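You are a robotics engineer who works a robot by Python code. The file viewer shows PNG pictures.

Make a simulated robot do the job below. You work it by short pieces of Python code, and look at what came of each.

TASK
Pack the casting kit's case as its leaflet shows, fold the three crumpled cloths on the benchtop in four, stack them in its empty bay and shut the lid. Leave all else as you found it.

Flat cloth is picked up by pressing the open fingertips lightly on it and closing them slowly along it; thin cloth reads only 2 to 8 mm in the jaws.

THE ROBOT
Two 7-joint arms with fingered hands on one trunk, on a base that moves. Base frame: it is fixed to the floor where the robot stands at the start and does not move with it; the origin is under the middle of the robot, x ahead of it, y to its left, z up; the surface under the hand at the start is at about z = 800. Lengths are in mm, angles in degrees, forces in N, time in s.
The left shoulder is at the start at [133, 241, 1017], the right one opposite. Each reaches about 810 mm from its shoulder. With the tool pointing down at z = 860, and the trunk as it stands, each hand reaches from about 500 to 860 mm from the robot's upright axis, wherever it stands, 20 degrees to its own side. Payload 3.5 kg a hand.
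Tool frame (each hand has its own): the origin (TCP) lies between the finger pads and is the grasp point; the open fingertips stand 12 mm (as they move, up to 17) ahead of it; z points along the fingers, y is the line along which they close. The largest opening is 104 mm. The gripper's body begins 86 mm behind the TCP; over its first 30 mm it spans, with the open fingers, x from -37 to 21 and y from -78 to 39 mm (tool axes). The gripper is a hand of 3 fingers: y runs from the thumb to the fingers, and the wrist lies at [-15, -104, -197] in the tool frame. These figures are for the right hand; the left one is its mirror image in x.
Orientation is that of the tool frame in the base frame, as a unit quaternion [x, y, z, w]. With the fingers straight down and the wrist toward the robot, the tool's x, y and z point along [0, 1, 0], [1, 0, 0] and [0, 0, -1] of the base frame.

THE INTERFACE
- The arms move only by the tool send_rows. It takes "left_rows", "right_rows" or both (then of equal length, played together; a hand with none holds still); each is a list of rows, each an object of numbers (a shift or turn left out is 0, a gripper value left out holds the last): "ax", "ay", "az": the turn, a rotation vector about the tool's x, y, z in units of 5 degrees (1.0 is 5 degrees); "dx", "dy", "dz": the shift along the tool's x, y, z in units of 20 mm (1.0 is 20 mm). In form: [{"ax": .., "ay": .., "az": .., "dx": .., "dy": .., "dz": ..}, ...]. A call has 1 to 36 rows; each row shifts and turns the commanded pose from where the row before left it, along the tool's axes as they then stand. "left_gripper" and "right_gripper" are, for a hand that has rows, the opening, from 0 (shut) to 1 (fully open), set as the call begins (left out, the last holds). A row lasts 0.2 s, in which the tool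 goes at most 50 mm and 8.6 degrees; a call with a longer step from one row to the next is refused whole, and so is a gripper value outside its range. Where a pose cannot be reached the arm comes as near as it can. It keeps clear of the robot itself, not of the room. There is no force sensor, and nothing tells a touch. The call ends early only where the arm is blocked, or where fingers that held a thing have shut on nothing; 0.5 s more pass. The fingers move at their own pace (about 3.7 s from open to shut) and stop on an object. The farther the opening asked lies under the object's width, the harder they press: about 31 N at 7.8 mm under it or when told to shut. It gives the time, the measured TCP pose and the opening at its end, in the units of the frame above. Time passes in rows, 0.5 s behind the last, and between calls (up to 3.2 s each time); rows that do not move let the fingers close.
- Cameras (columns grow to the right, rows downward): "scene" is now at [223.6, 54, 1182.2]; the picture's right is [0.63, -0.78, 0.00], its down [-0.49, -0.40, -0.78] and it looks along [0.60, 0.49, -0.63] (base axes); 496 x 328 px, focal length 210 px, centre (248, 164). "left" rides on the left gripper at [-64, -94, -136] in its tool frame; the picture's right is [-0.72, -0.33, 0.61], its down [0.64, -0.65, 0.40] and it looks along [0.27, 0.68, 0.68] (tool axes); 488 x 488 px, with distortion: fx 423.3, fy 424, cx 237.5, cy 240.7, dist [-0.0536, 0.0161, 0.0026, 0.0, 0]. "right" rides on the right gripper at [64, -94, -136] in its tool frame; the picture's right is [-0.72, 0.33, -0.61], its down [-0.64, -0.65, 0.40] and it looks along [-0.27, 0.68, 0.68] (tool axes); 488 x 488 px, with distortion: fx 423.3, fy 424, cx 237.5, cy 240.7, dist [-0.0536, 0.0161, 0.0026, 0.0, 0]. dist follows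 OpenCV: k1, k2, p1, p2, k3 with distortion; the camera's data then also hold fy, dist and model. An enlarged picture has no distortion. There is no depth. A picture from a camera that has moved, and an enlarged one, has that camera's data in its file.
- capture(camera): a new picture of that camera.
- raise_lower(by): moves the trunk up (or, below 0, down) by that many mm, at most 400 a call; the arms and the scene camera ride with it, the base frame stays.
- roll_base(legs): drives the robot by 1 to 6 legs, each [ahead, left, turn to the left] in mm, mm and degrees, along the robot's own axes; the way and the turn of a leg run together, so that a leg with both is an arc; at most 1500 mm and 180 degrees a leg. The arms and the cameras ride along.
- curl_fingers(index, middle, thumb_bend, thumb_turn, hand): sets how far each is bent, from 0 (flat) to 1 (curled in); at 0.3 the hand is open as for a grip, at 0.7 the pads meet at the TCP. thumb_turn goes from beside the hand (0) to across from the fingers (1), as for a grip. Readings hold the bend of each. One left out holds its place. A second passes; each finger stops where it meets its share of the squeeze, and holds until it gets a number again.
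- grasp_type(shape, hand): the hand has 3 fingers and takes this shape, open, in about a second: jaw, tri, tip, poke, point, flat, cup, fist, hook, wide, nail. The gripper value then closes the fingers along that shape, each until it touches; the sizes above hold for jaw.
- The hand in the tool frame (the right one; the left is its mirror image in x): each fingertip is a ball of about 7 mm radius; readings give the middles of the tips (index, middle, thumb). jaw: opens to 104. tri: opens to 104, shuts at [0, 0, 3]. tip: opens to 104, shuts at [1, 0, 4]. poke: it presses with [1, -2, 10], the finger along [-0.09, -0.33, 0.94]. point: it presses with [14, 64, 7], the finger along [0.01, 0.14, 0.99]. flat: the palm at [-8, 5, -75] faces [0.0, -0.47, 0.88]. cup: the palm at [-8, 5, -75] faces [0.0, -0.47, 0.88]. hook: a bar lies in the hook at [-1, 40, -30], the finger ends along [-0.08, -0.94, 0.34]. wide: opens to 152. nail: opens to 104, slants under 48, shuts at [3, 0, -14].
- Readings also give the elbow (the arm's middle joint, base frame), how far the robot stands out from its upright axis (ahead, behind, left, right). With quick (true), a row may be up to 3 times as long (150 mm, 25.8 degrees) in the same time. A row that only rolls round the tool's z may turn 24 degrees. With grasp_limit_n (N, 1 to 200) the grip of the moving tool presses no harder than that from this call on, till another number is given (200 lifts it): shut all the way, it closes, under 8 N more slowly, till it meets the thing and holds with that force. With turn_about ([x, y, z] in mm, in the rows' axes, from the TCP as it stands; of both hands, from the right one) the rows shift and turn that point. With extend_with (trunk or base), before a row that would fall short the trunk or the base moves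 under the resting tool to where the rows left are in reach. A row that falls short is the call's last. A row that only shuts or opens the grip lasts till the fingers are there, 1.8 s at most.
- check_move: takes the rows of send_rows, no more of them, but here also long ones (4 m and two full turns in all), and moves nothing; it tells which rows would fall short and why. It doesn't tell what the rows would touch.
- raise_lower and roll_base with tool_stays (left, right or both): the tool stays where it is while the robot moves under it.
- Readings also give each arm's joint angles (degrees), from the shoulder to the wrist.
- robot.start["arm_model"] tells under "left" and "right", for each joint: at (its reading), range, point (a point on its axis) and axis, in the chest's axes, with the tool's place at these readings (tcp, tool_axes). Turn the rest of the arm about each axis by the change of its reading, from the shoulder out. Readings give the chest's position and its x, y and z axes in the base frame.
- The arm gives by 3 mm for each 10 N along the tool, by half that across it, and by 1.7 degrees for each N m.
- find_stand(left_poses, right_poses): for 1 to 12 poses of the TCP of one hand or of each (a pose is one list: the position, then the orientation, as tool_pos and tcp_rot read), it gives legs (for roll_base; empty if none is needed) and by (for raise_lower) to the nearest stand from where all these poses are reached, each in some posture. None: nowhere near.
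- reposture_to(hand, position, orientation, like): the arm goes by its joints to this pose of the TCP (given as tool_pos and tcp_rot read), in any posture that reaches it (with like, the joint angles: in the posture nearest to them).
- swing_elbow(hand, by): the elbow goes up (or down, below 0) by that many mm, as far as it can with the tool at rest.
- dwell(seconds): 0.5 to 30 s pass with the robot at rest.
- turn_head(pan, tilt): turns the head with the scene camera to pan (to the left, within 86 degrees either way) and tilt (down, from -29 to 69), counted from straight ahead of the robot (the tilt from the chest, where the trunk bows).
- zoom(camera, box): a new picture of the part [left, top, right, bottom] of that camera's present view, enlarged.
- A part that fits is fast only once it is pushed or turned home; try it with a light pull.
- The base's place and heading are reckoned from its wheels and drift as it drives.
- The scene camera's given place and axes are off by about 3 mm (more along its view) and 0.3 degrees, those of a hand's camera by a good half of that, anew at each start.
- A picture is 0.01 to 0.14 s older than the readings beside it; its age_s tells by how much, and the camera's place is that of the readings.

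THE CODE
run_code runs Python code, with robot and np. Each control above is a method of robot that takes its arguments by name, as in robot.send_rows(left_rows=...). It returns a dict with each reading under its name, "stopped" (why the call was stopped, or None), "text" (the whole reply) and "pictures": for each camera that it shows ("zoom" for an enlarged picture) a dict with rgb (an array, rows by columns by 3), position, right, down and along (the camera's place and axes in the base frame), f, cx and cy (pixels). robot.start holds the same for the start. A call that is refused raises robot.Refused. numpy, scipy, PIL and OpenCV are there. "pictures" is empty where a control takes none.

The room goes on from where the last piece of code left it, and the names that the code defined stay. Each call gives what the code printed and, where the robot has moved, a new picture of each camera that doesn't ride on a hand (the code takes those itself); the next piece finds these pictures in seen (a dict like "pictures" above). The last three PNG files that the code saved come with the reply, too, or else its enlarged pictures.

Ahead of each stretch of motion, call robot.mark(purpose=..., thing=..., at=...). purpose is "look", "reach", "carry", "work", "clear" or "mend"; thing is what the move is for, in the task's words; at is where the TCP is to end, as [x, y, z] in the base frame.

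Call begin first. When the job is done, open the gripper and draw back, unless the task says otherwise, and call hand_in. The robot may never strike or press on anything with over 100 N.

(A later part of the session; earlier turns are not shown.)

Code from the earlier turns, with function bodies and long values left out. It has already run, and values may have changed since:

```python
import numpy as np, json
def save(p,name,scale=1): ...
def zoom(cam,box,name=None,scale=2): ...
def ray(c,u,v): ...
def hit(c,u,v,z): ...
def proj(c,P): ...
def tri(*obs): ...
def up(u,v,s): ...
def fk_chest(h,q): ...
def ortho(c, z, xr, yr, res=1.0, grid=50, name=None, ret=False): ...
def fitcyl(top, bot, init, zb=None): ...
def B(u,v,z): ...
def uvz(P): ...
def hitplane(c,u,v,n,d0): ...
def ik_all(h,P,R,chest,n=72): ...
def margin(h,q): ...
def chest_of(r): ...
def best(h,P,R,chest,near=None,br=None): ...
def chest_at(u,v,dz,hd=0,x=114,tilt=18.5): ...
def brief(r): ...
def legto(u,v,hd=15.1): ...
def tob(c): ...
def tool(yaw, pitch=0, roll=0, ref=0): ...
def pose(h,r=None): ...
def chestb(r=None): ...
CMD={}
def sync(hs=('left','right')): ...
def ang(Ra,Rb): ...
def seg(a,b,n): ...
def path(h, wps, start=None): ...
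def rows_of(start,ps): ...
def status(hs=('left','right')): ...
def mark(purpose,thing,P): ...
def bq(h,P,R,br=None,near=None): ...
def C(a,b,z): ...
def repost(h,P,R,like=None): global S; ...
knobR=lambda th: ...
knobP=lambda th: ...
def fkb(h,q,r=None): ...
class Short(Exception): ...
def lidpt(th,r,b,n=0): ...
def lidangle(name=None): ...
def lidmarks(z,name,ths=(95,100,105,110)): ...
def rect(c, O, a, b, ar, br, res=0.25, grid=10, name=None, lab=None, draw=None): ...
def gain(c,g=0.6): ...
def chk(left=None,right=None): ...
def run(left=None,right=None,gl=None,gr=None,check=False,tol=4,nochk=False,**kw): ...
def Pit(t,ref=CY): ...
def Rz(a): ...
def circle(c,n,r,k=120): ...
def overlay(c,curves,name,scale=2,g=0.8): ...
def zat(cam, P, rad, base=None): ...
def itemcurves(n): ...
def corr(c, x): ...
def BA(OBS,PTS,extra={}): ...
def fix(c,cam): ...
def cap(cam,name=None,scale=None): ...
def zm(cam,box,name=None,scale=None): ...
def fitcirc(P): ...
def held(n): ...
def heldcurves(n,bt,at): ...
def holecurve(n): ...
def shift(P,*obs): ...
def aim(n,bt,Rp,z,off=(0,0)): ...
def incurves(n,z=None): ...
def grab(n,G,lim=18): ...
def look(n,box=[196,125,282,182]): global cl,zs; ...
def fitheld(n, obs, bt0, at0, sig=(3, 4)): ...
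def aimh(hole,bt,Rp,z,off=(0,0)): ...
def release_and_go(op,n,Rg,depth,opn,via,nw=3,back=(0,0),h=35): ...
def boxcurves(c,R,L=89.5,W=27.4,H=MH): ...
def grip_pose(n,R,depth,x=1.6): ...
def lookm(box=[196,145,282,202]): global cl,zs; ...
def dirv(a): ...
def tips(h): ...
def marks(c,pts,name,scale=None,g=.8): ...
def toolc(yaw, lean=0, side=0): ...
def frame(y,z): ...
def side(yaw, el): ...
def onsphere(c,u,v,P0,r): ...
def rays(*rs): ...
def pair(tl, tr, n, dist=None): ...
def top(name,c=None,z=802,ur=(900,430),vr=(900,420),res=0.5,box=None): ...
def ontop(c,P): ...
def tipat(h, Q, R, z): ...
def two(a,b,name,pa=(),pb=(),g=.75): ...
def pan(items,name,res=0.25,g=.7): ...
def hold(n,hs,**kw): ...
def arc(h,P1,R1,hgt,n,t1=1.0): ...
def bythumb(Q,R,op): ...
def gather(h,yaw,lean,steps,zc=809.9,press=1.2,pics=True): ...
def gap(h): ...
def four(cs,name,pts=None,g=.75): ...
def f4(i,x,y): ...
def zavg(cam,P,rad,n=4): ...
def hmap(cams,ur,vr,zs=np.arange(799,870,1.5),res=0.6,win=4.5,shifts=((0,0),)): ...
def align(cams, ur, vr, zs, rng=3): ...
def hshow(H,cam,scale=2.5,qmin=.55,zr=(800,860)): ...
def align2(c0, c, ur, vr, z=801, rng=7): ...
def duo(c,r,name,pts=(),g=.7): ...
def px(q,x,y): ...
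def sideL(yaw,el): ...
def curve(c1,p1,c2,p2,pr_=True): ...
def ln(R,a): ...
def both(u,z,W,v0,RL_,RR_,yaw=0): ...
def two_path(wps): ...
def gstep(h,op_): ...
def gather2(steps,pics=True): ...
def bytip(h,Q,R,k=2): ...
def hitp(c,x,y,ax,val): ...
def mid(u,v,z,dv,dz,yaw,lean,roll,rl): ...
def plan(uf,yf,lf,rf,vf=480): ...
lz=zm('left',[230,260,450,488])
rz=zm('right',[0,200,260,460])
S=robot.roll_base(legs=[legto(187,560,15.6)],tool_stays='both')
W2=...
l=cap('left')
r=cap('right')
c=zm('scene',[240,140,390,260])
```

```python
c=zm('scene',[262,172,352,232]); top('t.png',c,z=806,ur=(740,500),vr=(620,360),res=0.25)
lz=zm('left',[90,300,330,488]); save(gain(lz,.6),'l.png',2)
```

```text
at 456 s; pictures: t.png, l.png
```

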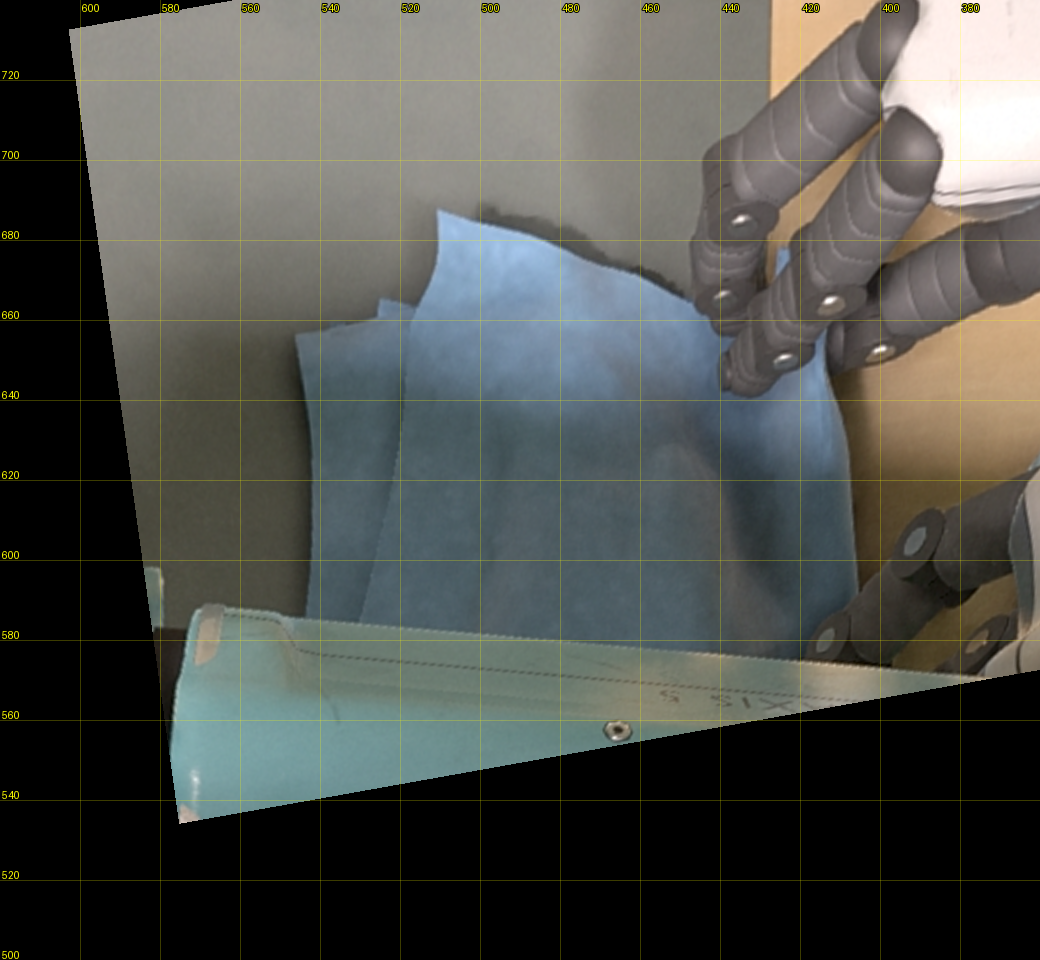

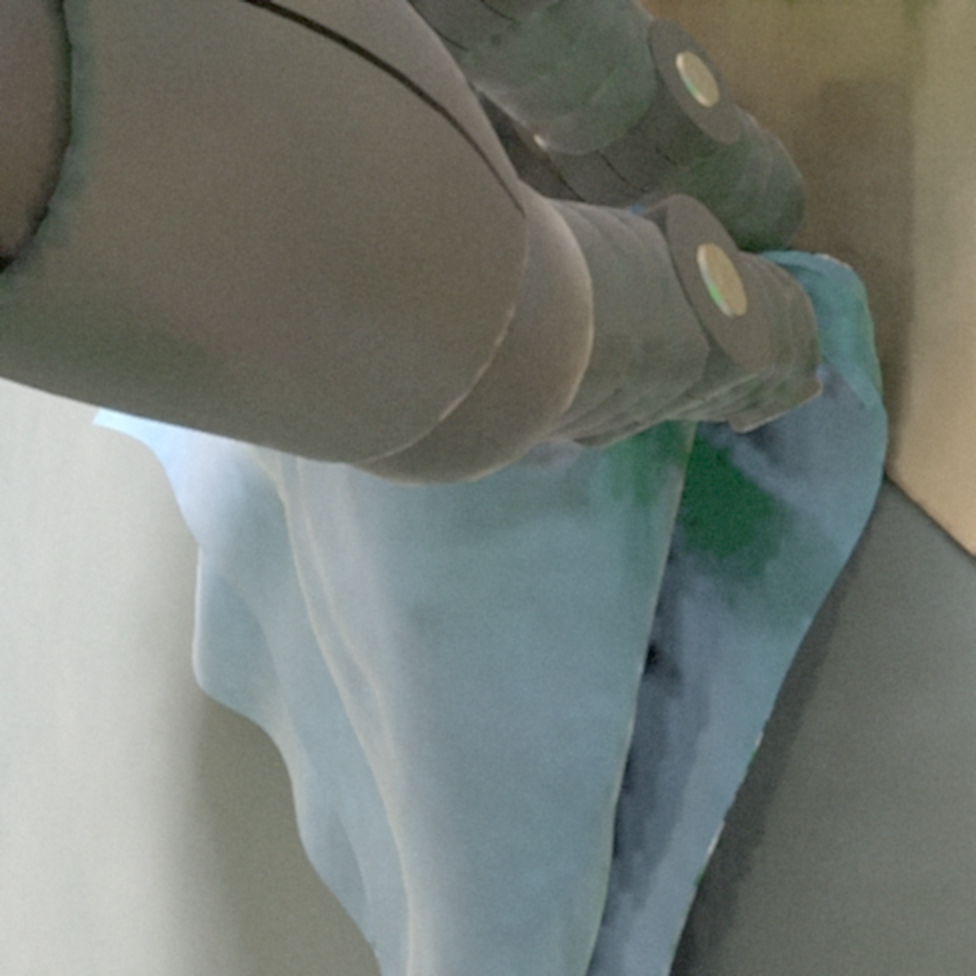

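```python
PL,RL=CMD['left'];PR,RR=CMD['right']
pl=path('left',[(PL+[-4,0,0],None,40),(PL+[-9,1,1],None,40),(PL+[-12,1,3],None,40),(PL+[-13,0,10],None,40),(PL+[-15,0,40],None,40),(PL+[-20,30,85],toolc(-20,5,12),45),([520,640,980],toolc(-15,5),48)])
pr=path('right',[(PR+[0,-4,1],None,40),(PR+[0,-10,2],None,40),(PR+[0,-18,3],None,40),(PR+[0,-30,3],None,40),(PR+[0,-42,6],toolc(94,22),40),(PR+[-5,-45,35],toolc(94,17),40),([625,390,900],toolc(94,8),40)])
print(len(pl),len(pr),chk(pl,pr)[1][:200])
mark('clear','blue cloth',pr[-1][0])
run(pl,pr,gl=30,gr=32,quiet=True); status()
c=zm('scene',[262,165,362,245]); top('t.png',c,z=806,ur=(740,500),vr=(620,360),res=0.25)
l=cap('left');r=cap('right');two(l,r,'lr.png',g=.6)
```

```text
12 8 12 rows: left hand would fall short: row 8, 9, 10, 11, 12 (row 8: the arm would meet the robot's body; short by 27.0 mm and 2.0 degrees; the last pose is in reach with the trunk moved by 100.0 mm; wit
Traceback (most recent call last):
  File "code187", line 6, in <module>
    run(pl,pr,gl=30,gr=32,quiet=True); status()
    ~~~^^^^^^^^^^^^^^^^^^^^^^^^^^^^^^
  File "code29", line 14, in run
    if not ok: raise Short('not sent: '+t)
               ^^^^^^^^^^^^^^^^^^^^^^^^^^^
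Short: not sent: 12 rows: left hand would fall short: row 8, 9, 10, 11, 12 (row 8: the arm would meet the robot's body; short by 27.0 mm and 2.0 degrees; the last pose is in reach with the trunk moved by 100.0 mm; with extend_with the robot looks for a place from which the rows are in reach)
at 456 s; pictures: scene
```

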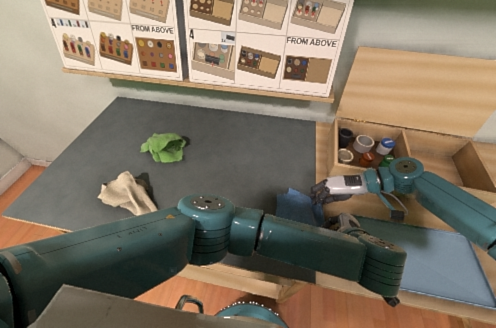

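```python
for endp,yaw in [([600,700,960],-45),([590,720,960],-60),([610,700,950],-30)]:
    pl=path('left',[(PL+[-4,0,0],None,40),(PL+[-9,1,1],None,40),(PL+[-12,1,3],None,40),(PL+[-13,0,10],None,40),(PL+[-12,3,40],tool(-25,4,16),40),(PL+[0,40,75],tool(-30,2,9),45),(endp,toolc(yaw,0),48)])
    ok,t=chk(pl,pr); print(len(pl),t[:150])
    if ok: break
if ok:
    run(pl,pr,gl=30,gr=32,quiet=True); status()
    c=zm('scene',[262,165,362,245]); top('t.png',c,z=806,ur=(740,500),vr=(620,360),res=0.25)
    l=cap('left');r=cap('right');two(l,r,'lr.png',g=.6)
```

```text
13 13 rows: every row is in reach
left at [599.6 699.9 961. ] err [-0.4 -0.1  1. ] 0.3 open 31.0 q [64, 56, -67, 131, 57, -65, 28]
right at [624.8 389.4 899.9] err [-0.2 -0.6 -0.1] 0.2 open 33.1 q [64, 54, -73, 98, 111, -59, -65]
at 459 s; pictures: scene, t.png, lr.png
```

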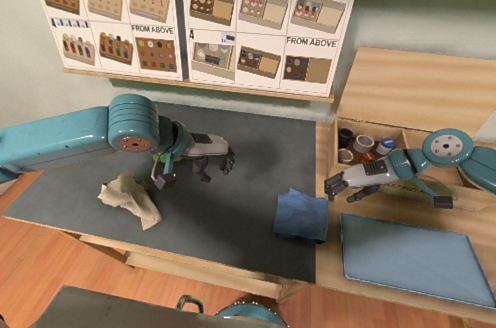

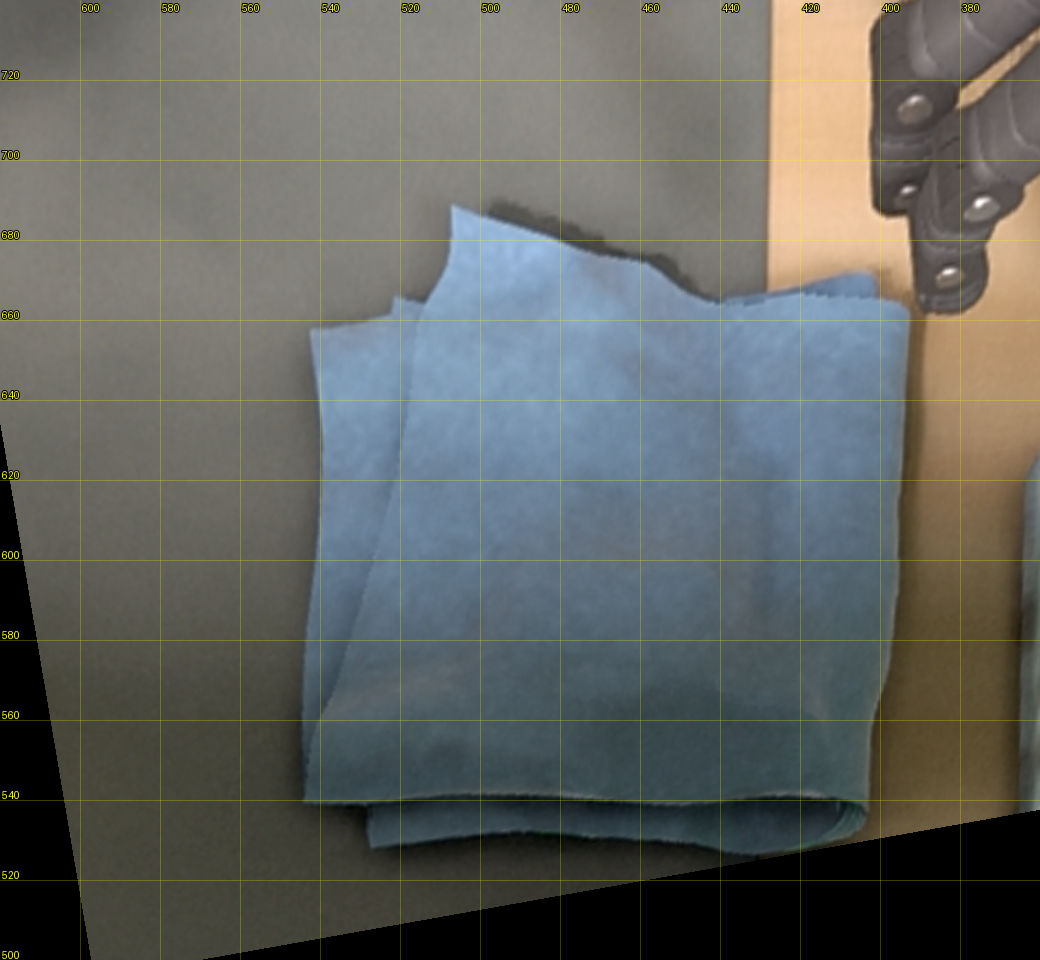

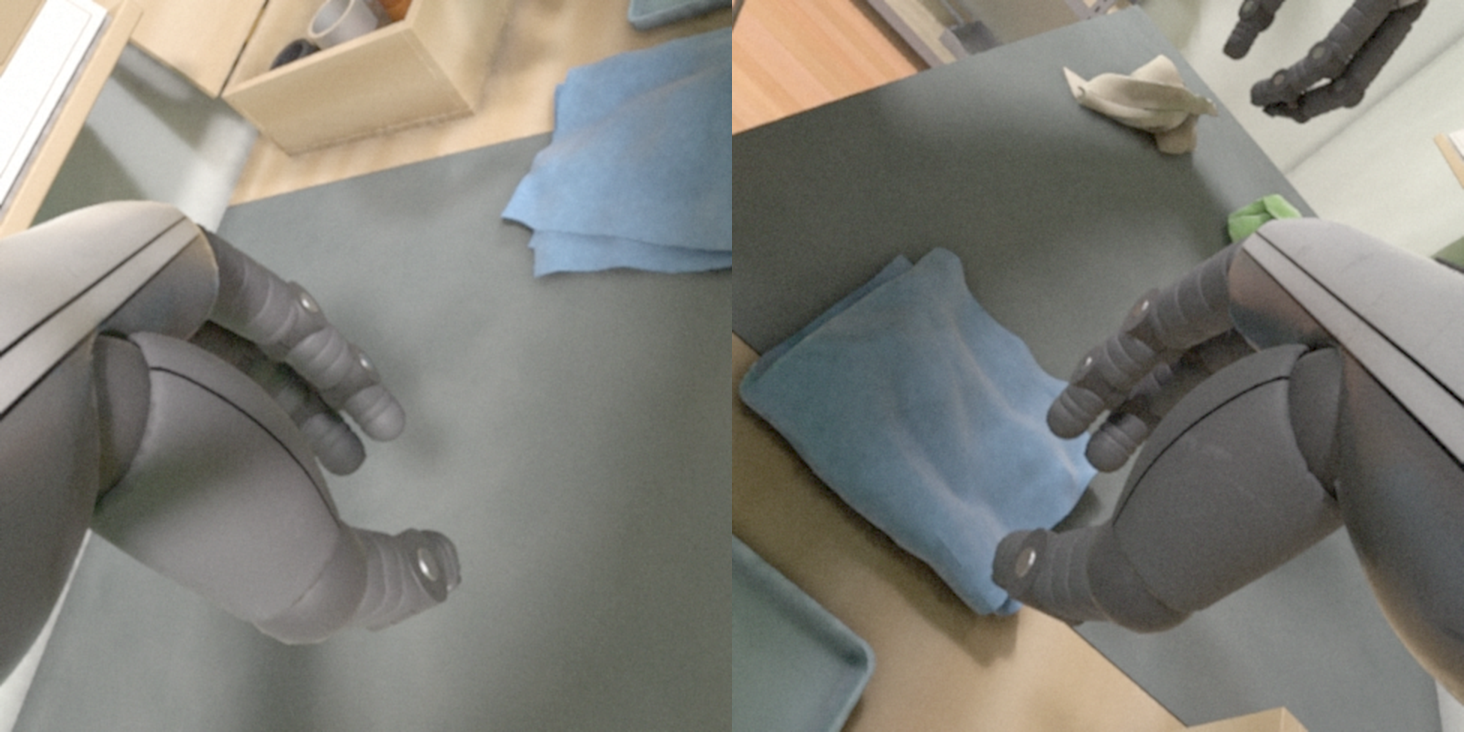

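```python
Rg=toolc(87,6); Pg=np.array([602,413,814.8])
mark('reach','blue cloth',Pg)
pr=path('right',[(Pg+[2,-4,35],Rg,30),(Pg+[0,-1,8],Rg,16),(Pg,Rg,5)])
run(None,pr,gr=40,quiet=True); status(); print(tips('right').round(1))
c=zm('scene',[285,180,355,245]); r=zat('right',Pg,60); duo(c,r,'d.png')
```

```text
left at [600.5 699.6 960.2] err [ 0.5 -0.4  0.2] 0.3 open 31.0 q [64, 55, -67, 131, 57, -65, 28]
right at [601.9 413.4 815.4] err [-0.1  0.4  0.6] 0.3 open 39.6 q [56, 51, -77, 98, 99, -45, -58]
[[597.2 440.5 813.4]
 [613.9 439.8 813.8]
 [600.  385.7 809.4]]
at 461 s; pictures: scene, d.png
```

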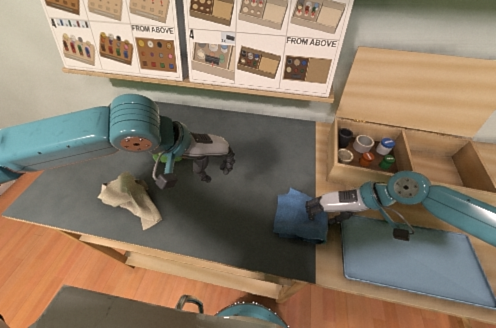

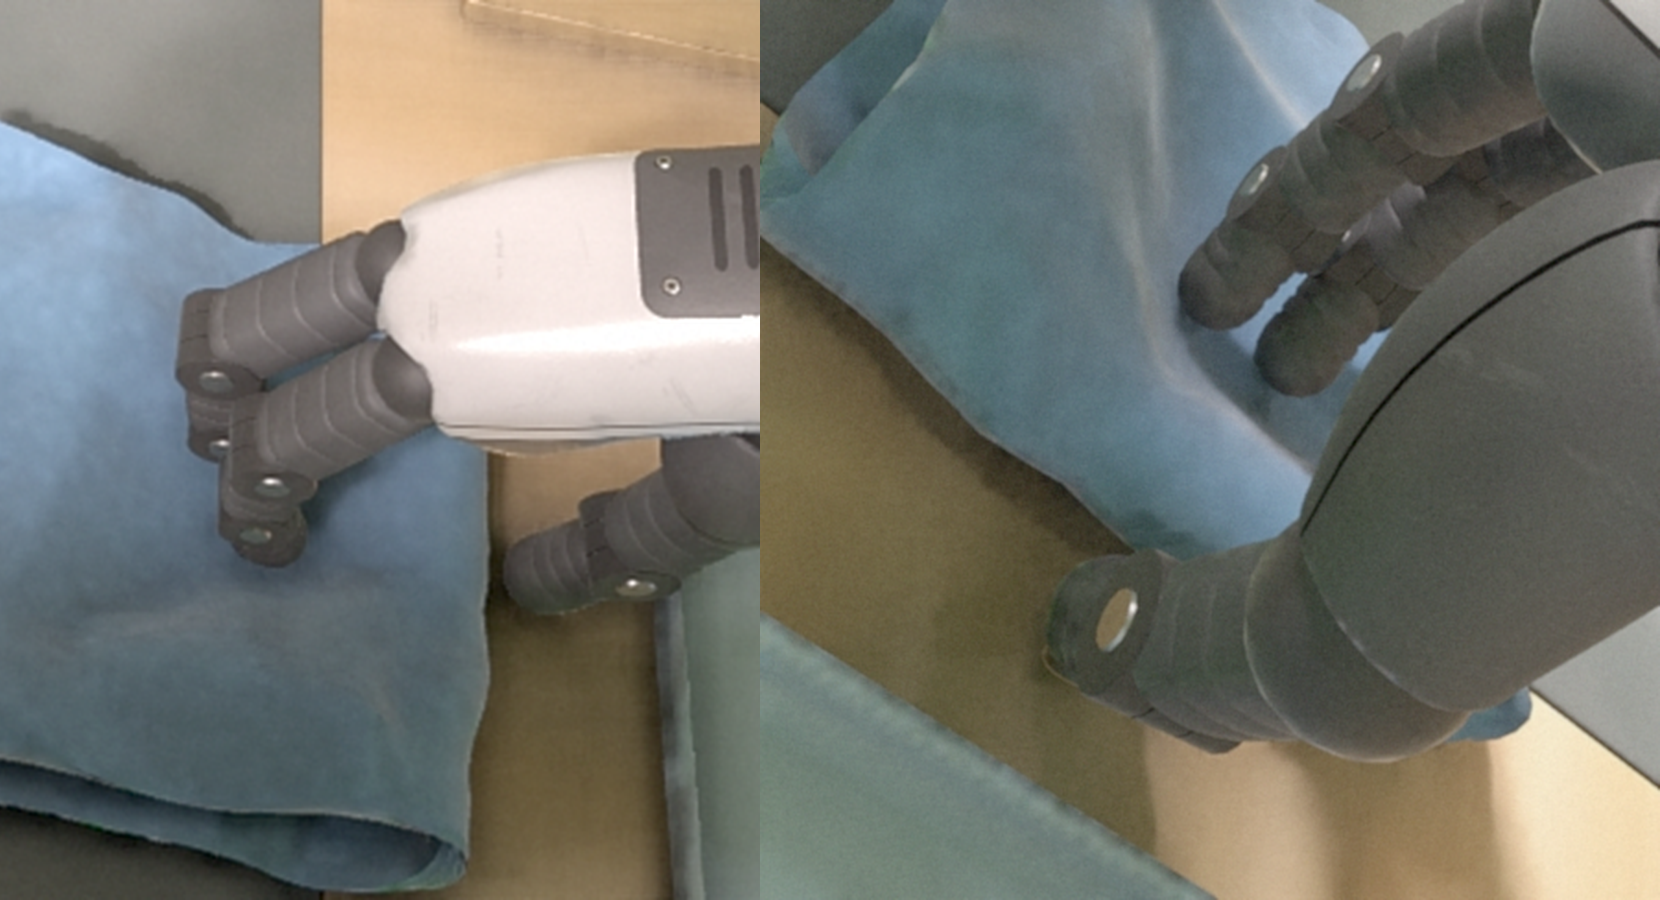

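```python
pr=path('right',[(Pg+[0,2,0],toolc(87,12),40,6)]); pr+=[pr[-1]]*3
run(None,pr,gr=0,quiet=True,grasp_limit_n=20); status(); print(tips('right').round(1),gap('right'))
c=zm('scene',[270,175,355,250]); r=zat('right',Pg,60); duo(c,r,'d.png')
```

```text
left at [600.4 699.7 960.2] err [ 0.4 -0.3  0.2] 0.3 open 31.0 q [64, 56, -67, 131, 57, -65, 28]
right at [602.6 415.  816.2] err [0.6 0.  1.4] 0.3 open 0.0 q [51, 52, -74, 97, 106, -43, -67]
[[596.6 420.2 813.3]
 [615.5 417.9 812.2]
 [601.2 405.9 810.4]] [15.3 18.8]
at 464 s; pictures: scene, d.png
```

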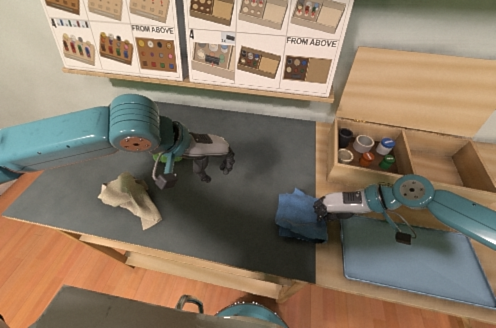

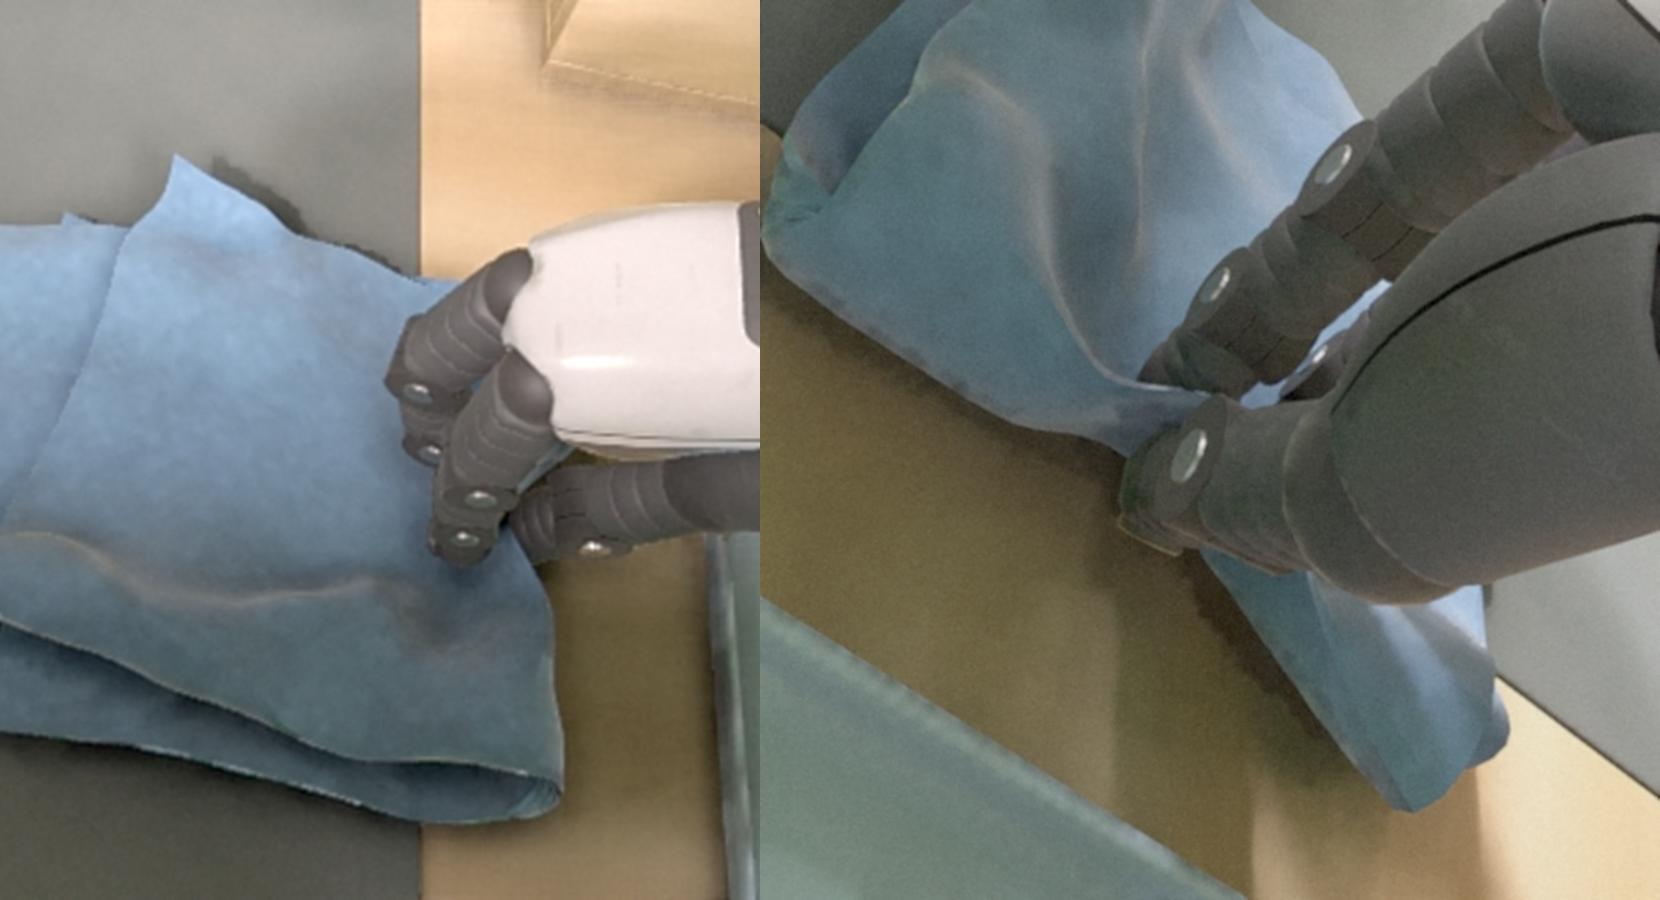

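```python
mark('carry','blue cloth',[810,95,842])
P0=CMD['right'][0]
pr=path('right',[(P0+[0,2,20],toolc(87,12),10),(P0+[0,12,58],toolc(87,9),20)])
run(None,pr,quiet=True); print(gap('right'))
c=zm('scene',[265,165,360,250]); r=cap('right'); duo(c,r,'d.png')
l=zat('left',[610,470,830],110); save(gain(l,.7),'l.png',2)
```

```text
[13.3 15.5]
at 465 s; pictures: scene, d.png, l.png
```

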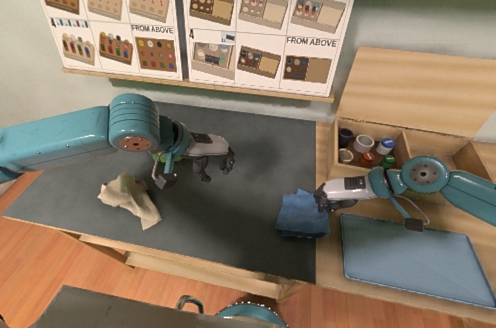

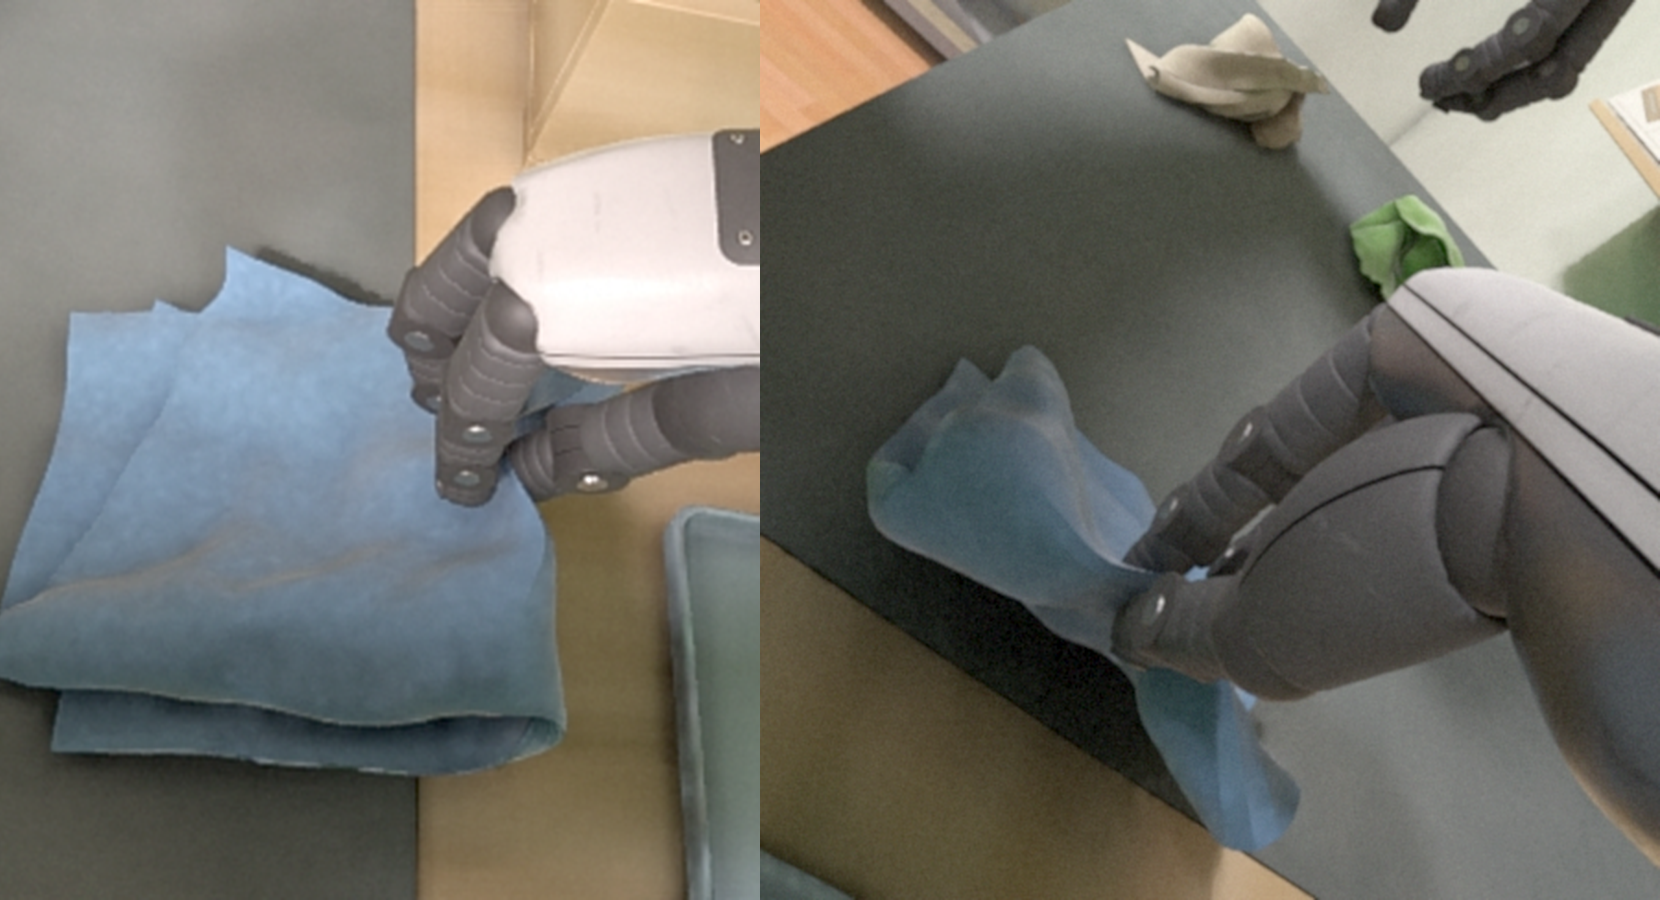

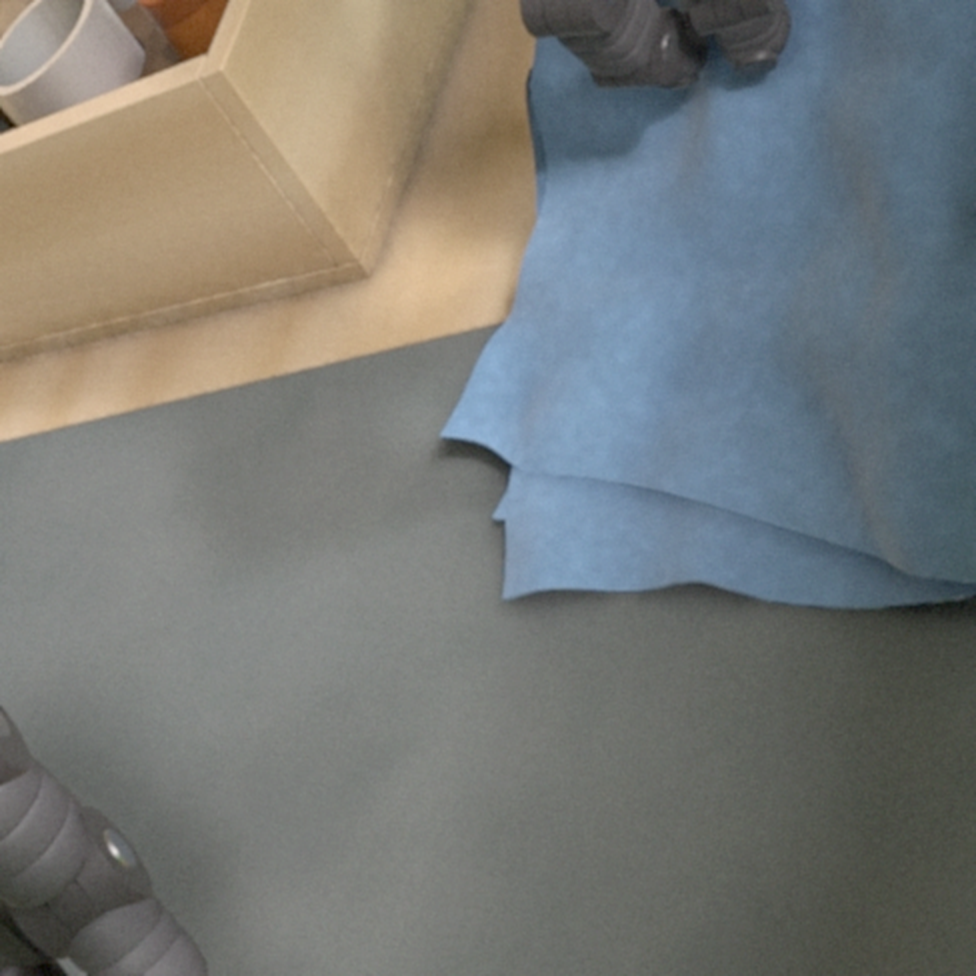

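```python
r1=zm('right',[180,340,328,488]); r2=zm('right',[40,170,260,390]); two(r1,r2,'lr.png',g=.55)
c=zm('scene',[295,178,345,222]); save(gain(c,.65),'s.png',2)
print(S['right_fingertips'])
```

```text
[[4.8, 4.9, 3.5], [-12.6, 0.8, 5.0], [0.4, -7.6, 3.7]]
at 465 s; pictures: lr.png, s.png
```

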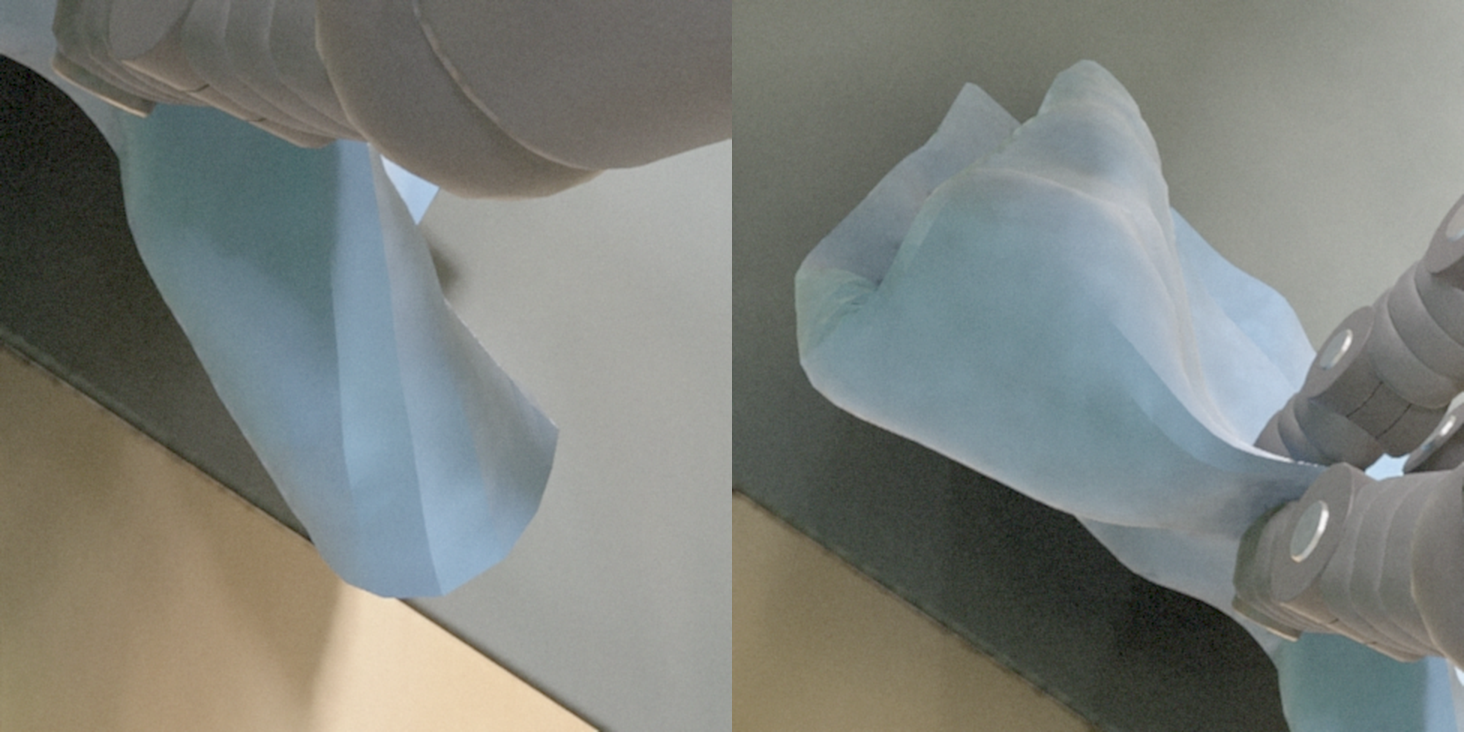

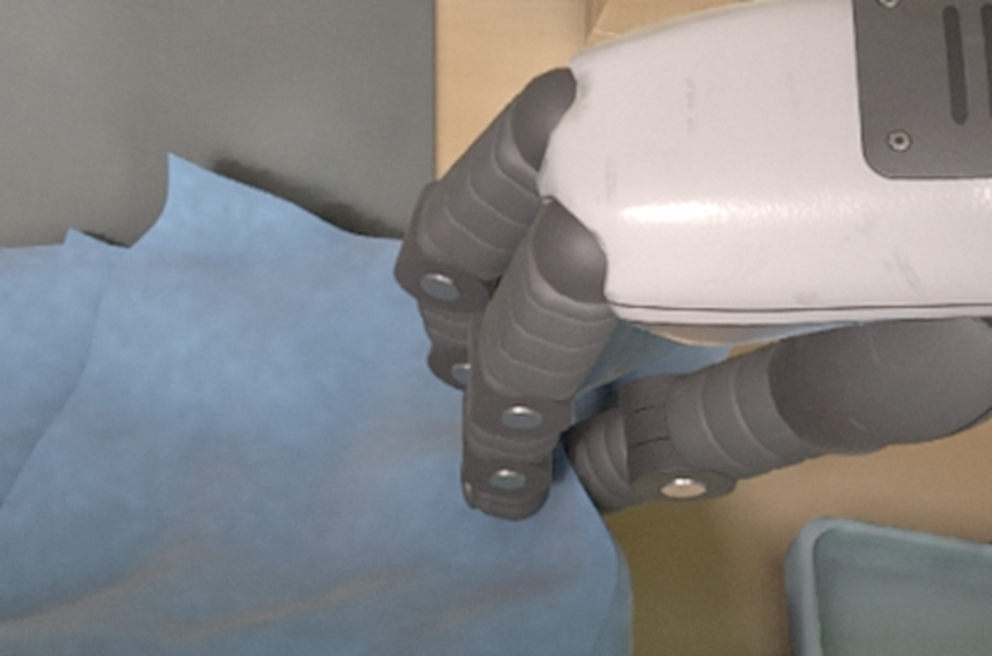

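```python
mark('mend','blue cloth',[602,428,815])
pr=path('right',[([602,416,835],toolc(87,12),20),([602,413,816],toolc(87,12),10)])
run(None,pr,quiet=True)
pr=path('right',[([602.7,428,815.8],toolc(87,8),40,6),([602.7,428,814.4],toolc(87,7),40,1)])
run(None,pr,gr=31,quiet=True); status(); print(tips('right').round(1))
c=zm('scene',[270,175,355,250]); r=zat('right',[602,420,815],75); duo(c,r,'d.png')
```

```text
left at [600.3 699.7 960.3] err [ 0.3 -0.3  0.3] 0.3 open 31.0 q [64, 55, -67, 131, 57, -65, 28]
right at [603.  427.6 815. ] err [ 0.3 -0.4  0.6] 0.3 open 31.7 q [57, 49, -79, 98, 98, -43, -56]
[[598.1 449.8 814.1]
 [614.6 450.2 813.9]
 [600.9 404.9 809.4]]
at 469 s; pictures: scene, d.png
```

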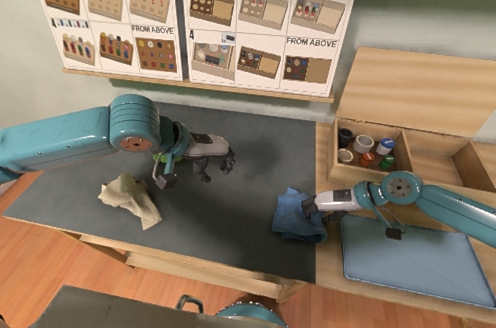

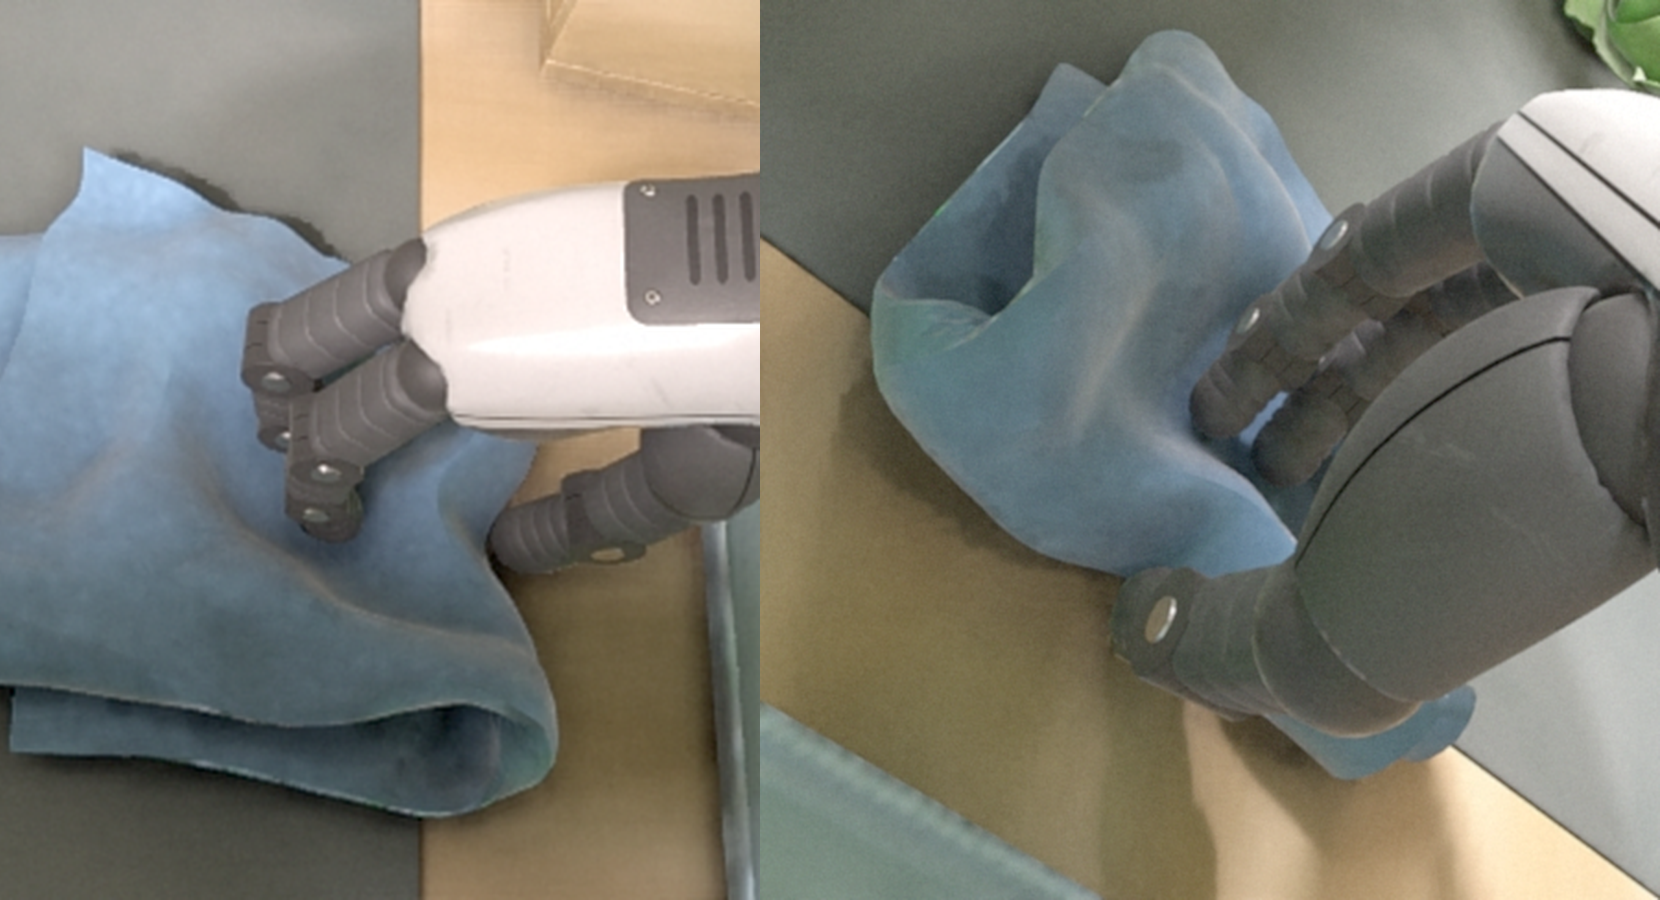

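```python
pr=path('right',[([603.2,432,813.9],toolc(87,8),40,2),([603.6,444,814.4],toolc(87,14),40,4)]); pr+=[pr[-1]]*2
run(None,pr,gr=0,quiet=True,grasp_limit_n=20); status(); print(tips('right').round(1),gap('right'))
c=zm('scene',[265,175,350,250]); r=zat('right',[602,435,815],75); duo(c,r,'d.png')
```

```text
left at [600.1 699.6 960.4] err [ 0.1 -0.4  0.4] 0.3 open 31.0 q [64, 55, -67, 131, 57, -65, 28]
right at [604.  442.4 816.4] err [ 0.4 -1.6  2. ] 0.4 open 0.0 q [52, 48, -75, 96, 106, -41, -66]
[[597.9 442.9 813.7]
 [615.1 444.  815.2]
 [603.1 431.4 810. ]] [13.2 18.2]
at 471 s; pictures: scene, d.png
```

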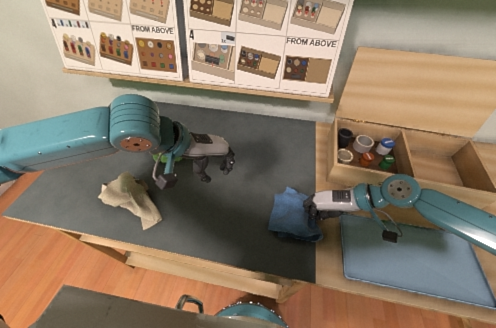

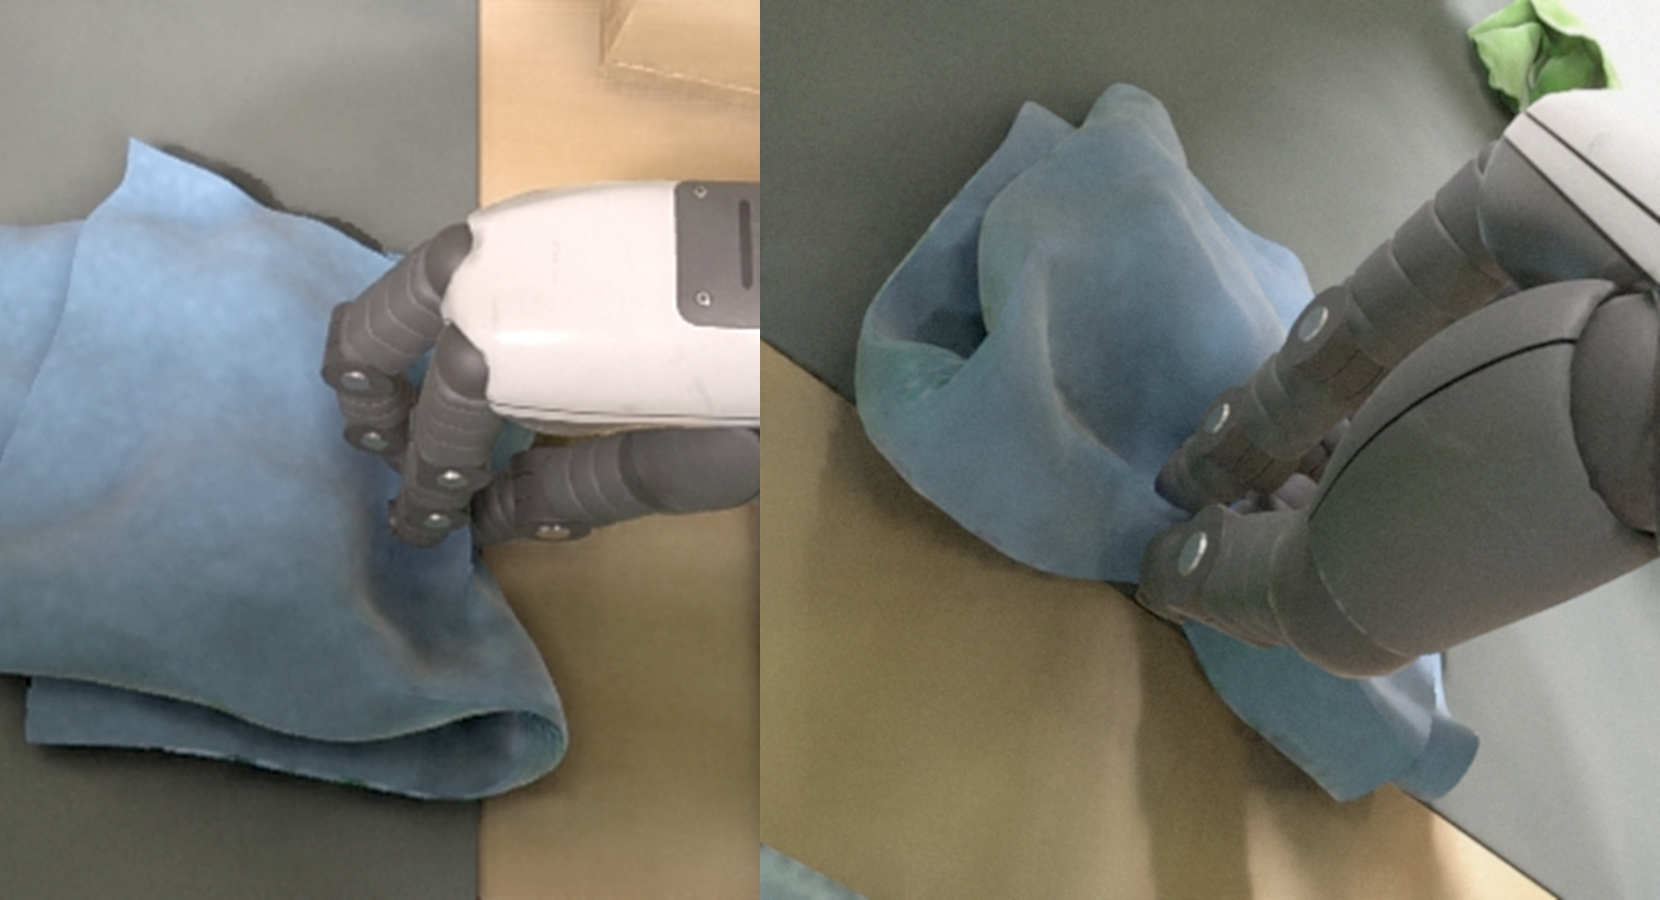

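```python
c=zm('scene',[298,197,338,227]); r=zat('right',[603,438,815],32); duo(c,r,'d.png',g=.55)
c2=zm('scene',[255,170,355,250]); top('t.png',c2,z=806,ur=(720,500),vr=(600,370),res=0.25)
print(S['right_fingertips'])
```

```text
[[6.1, -0.5, 2.6], [-11.0, 1.8, 1.7], [0.3, -12.3, 3.6]]
at 471 s; pictures: d.png, t.png
```

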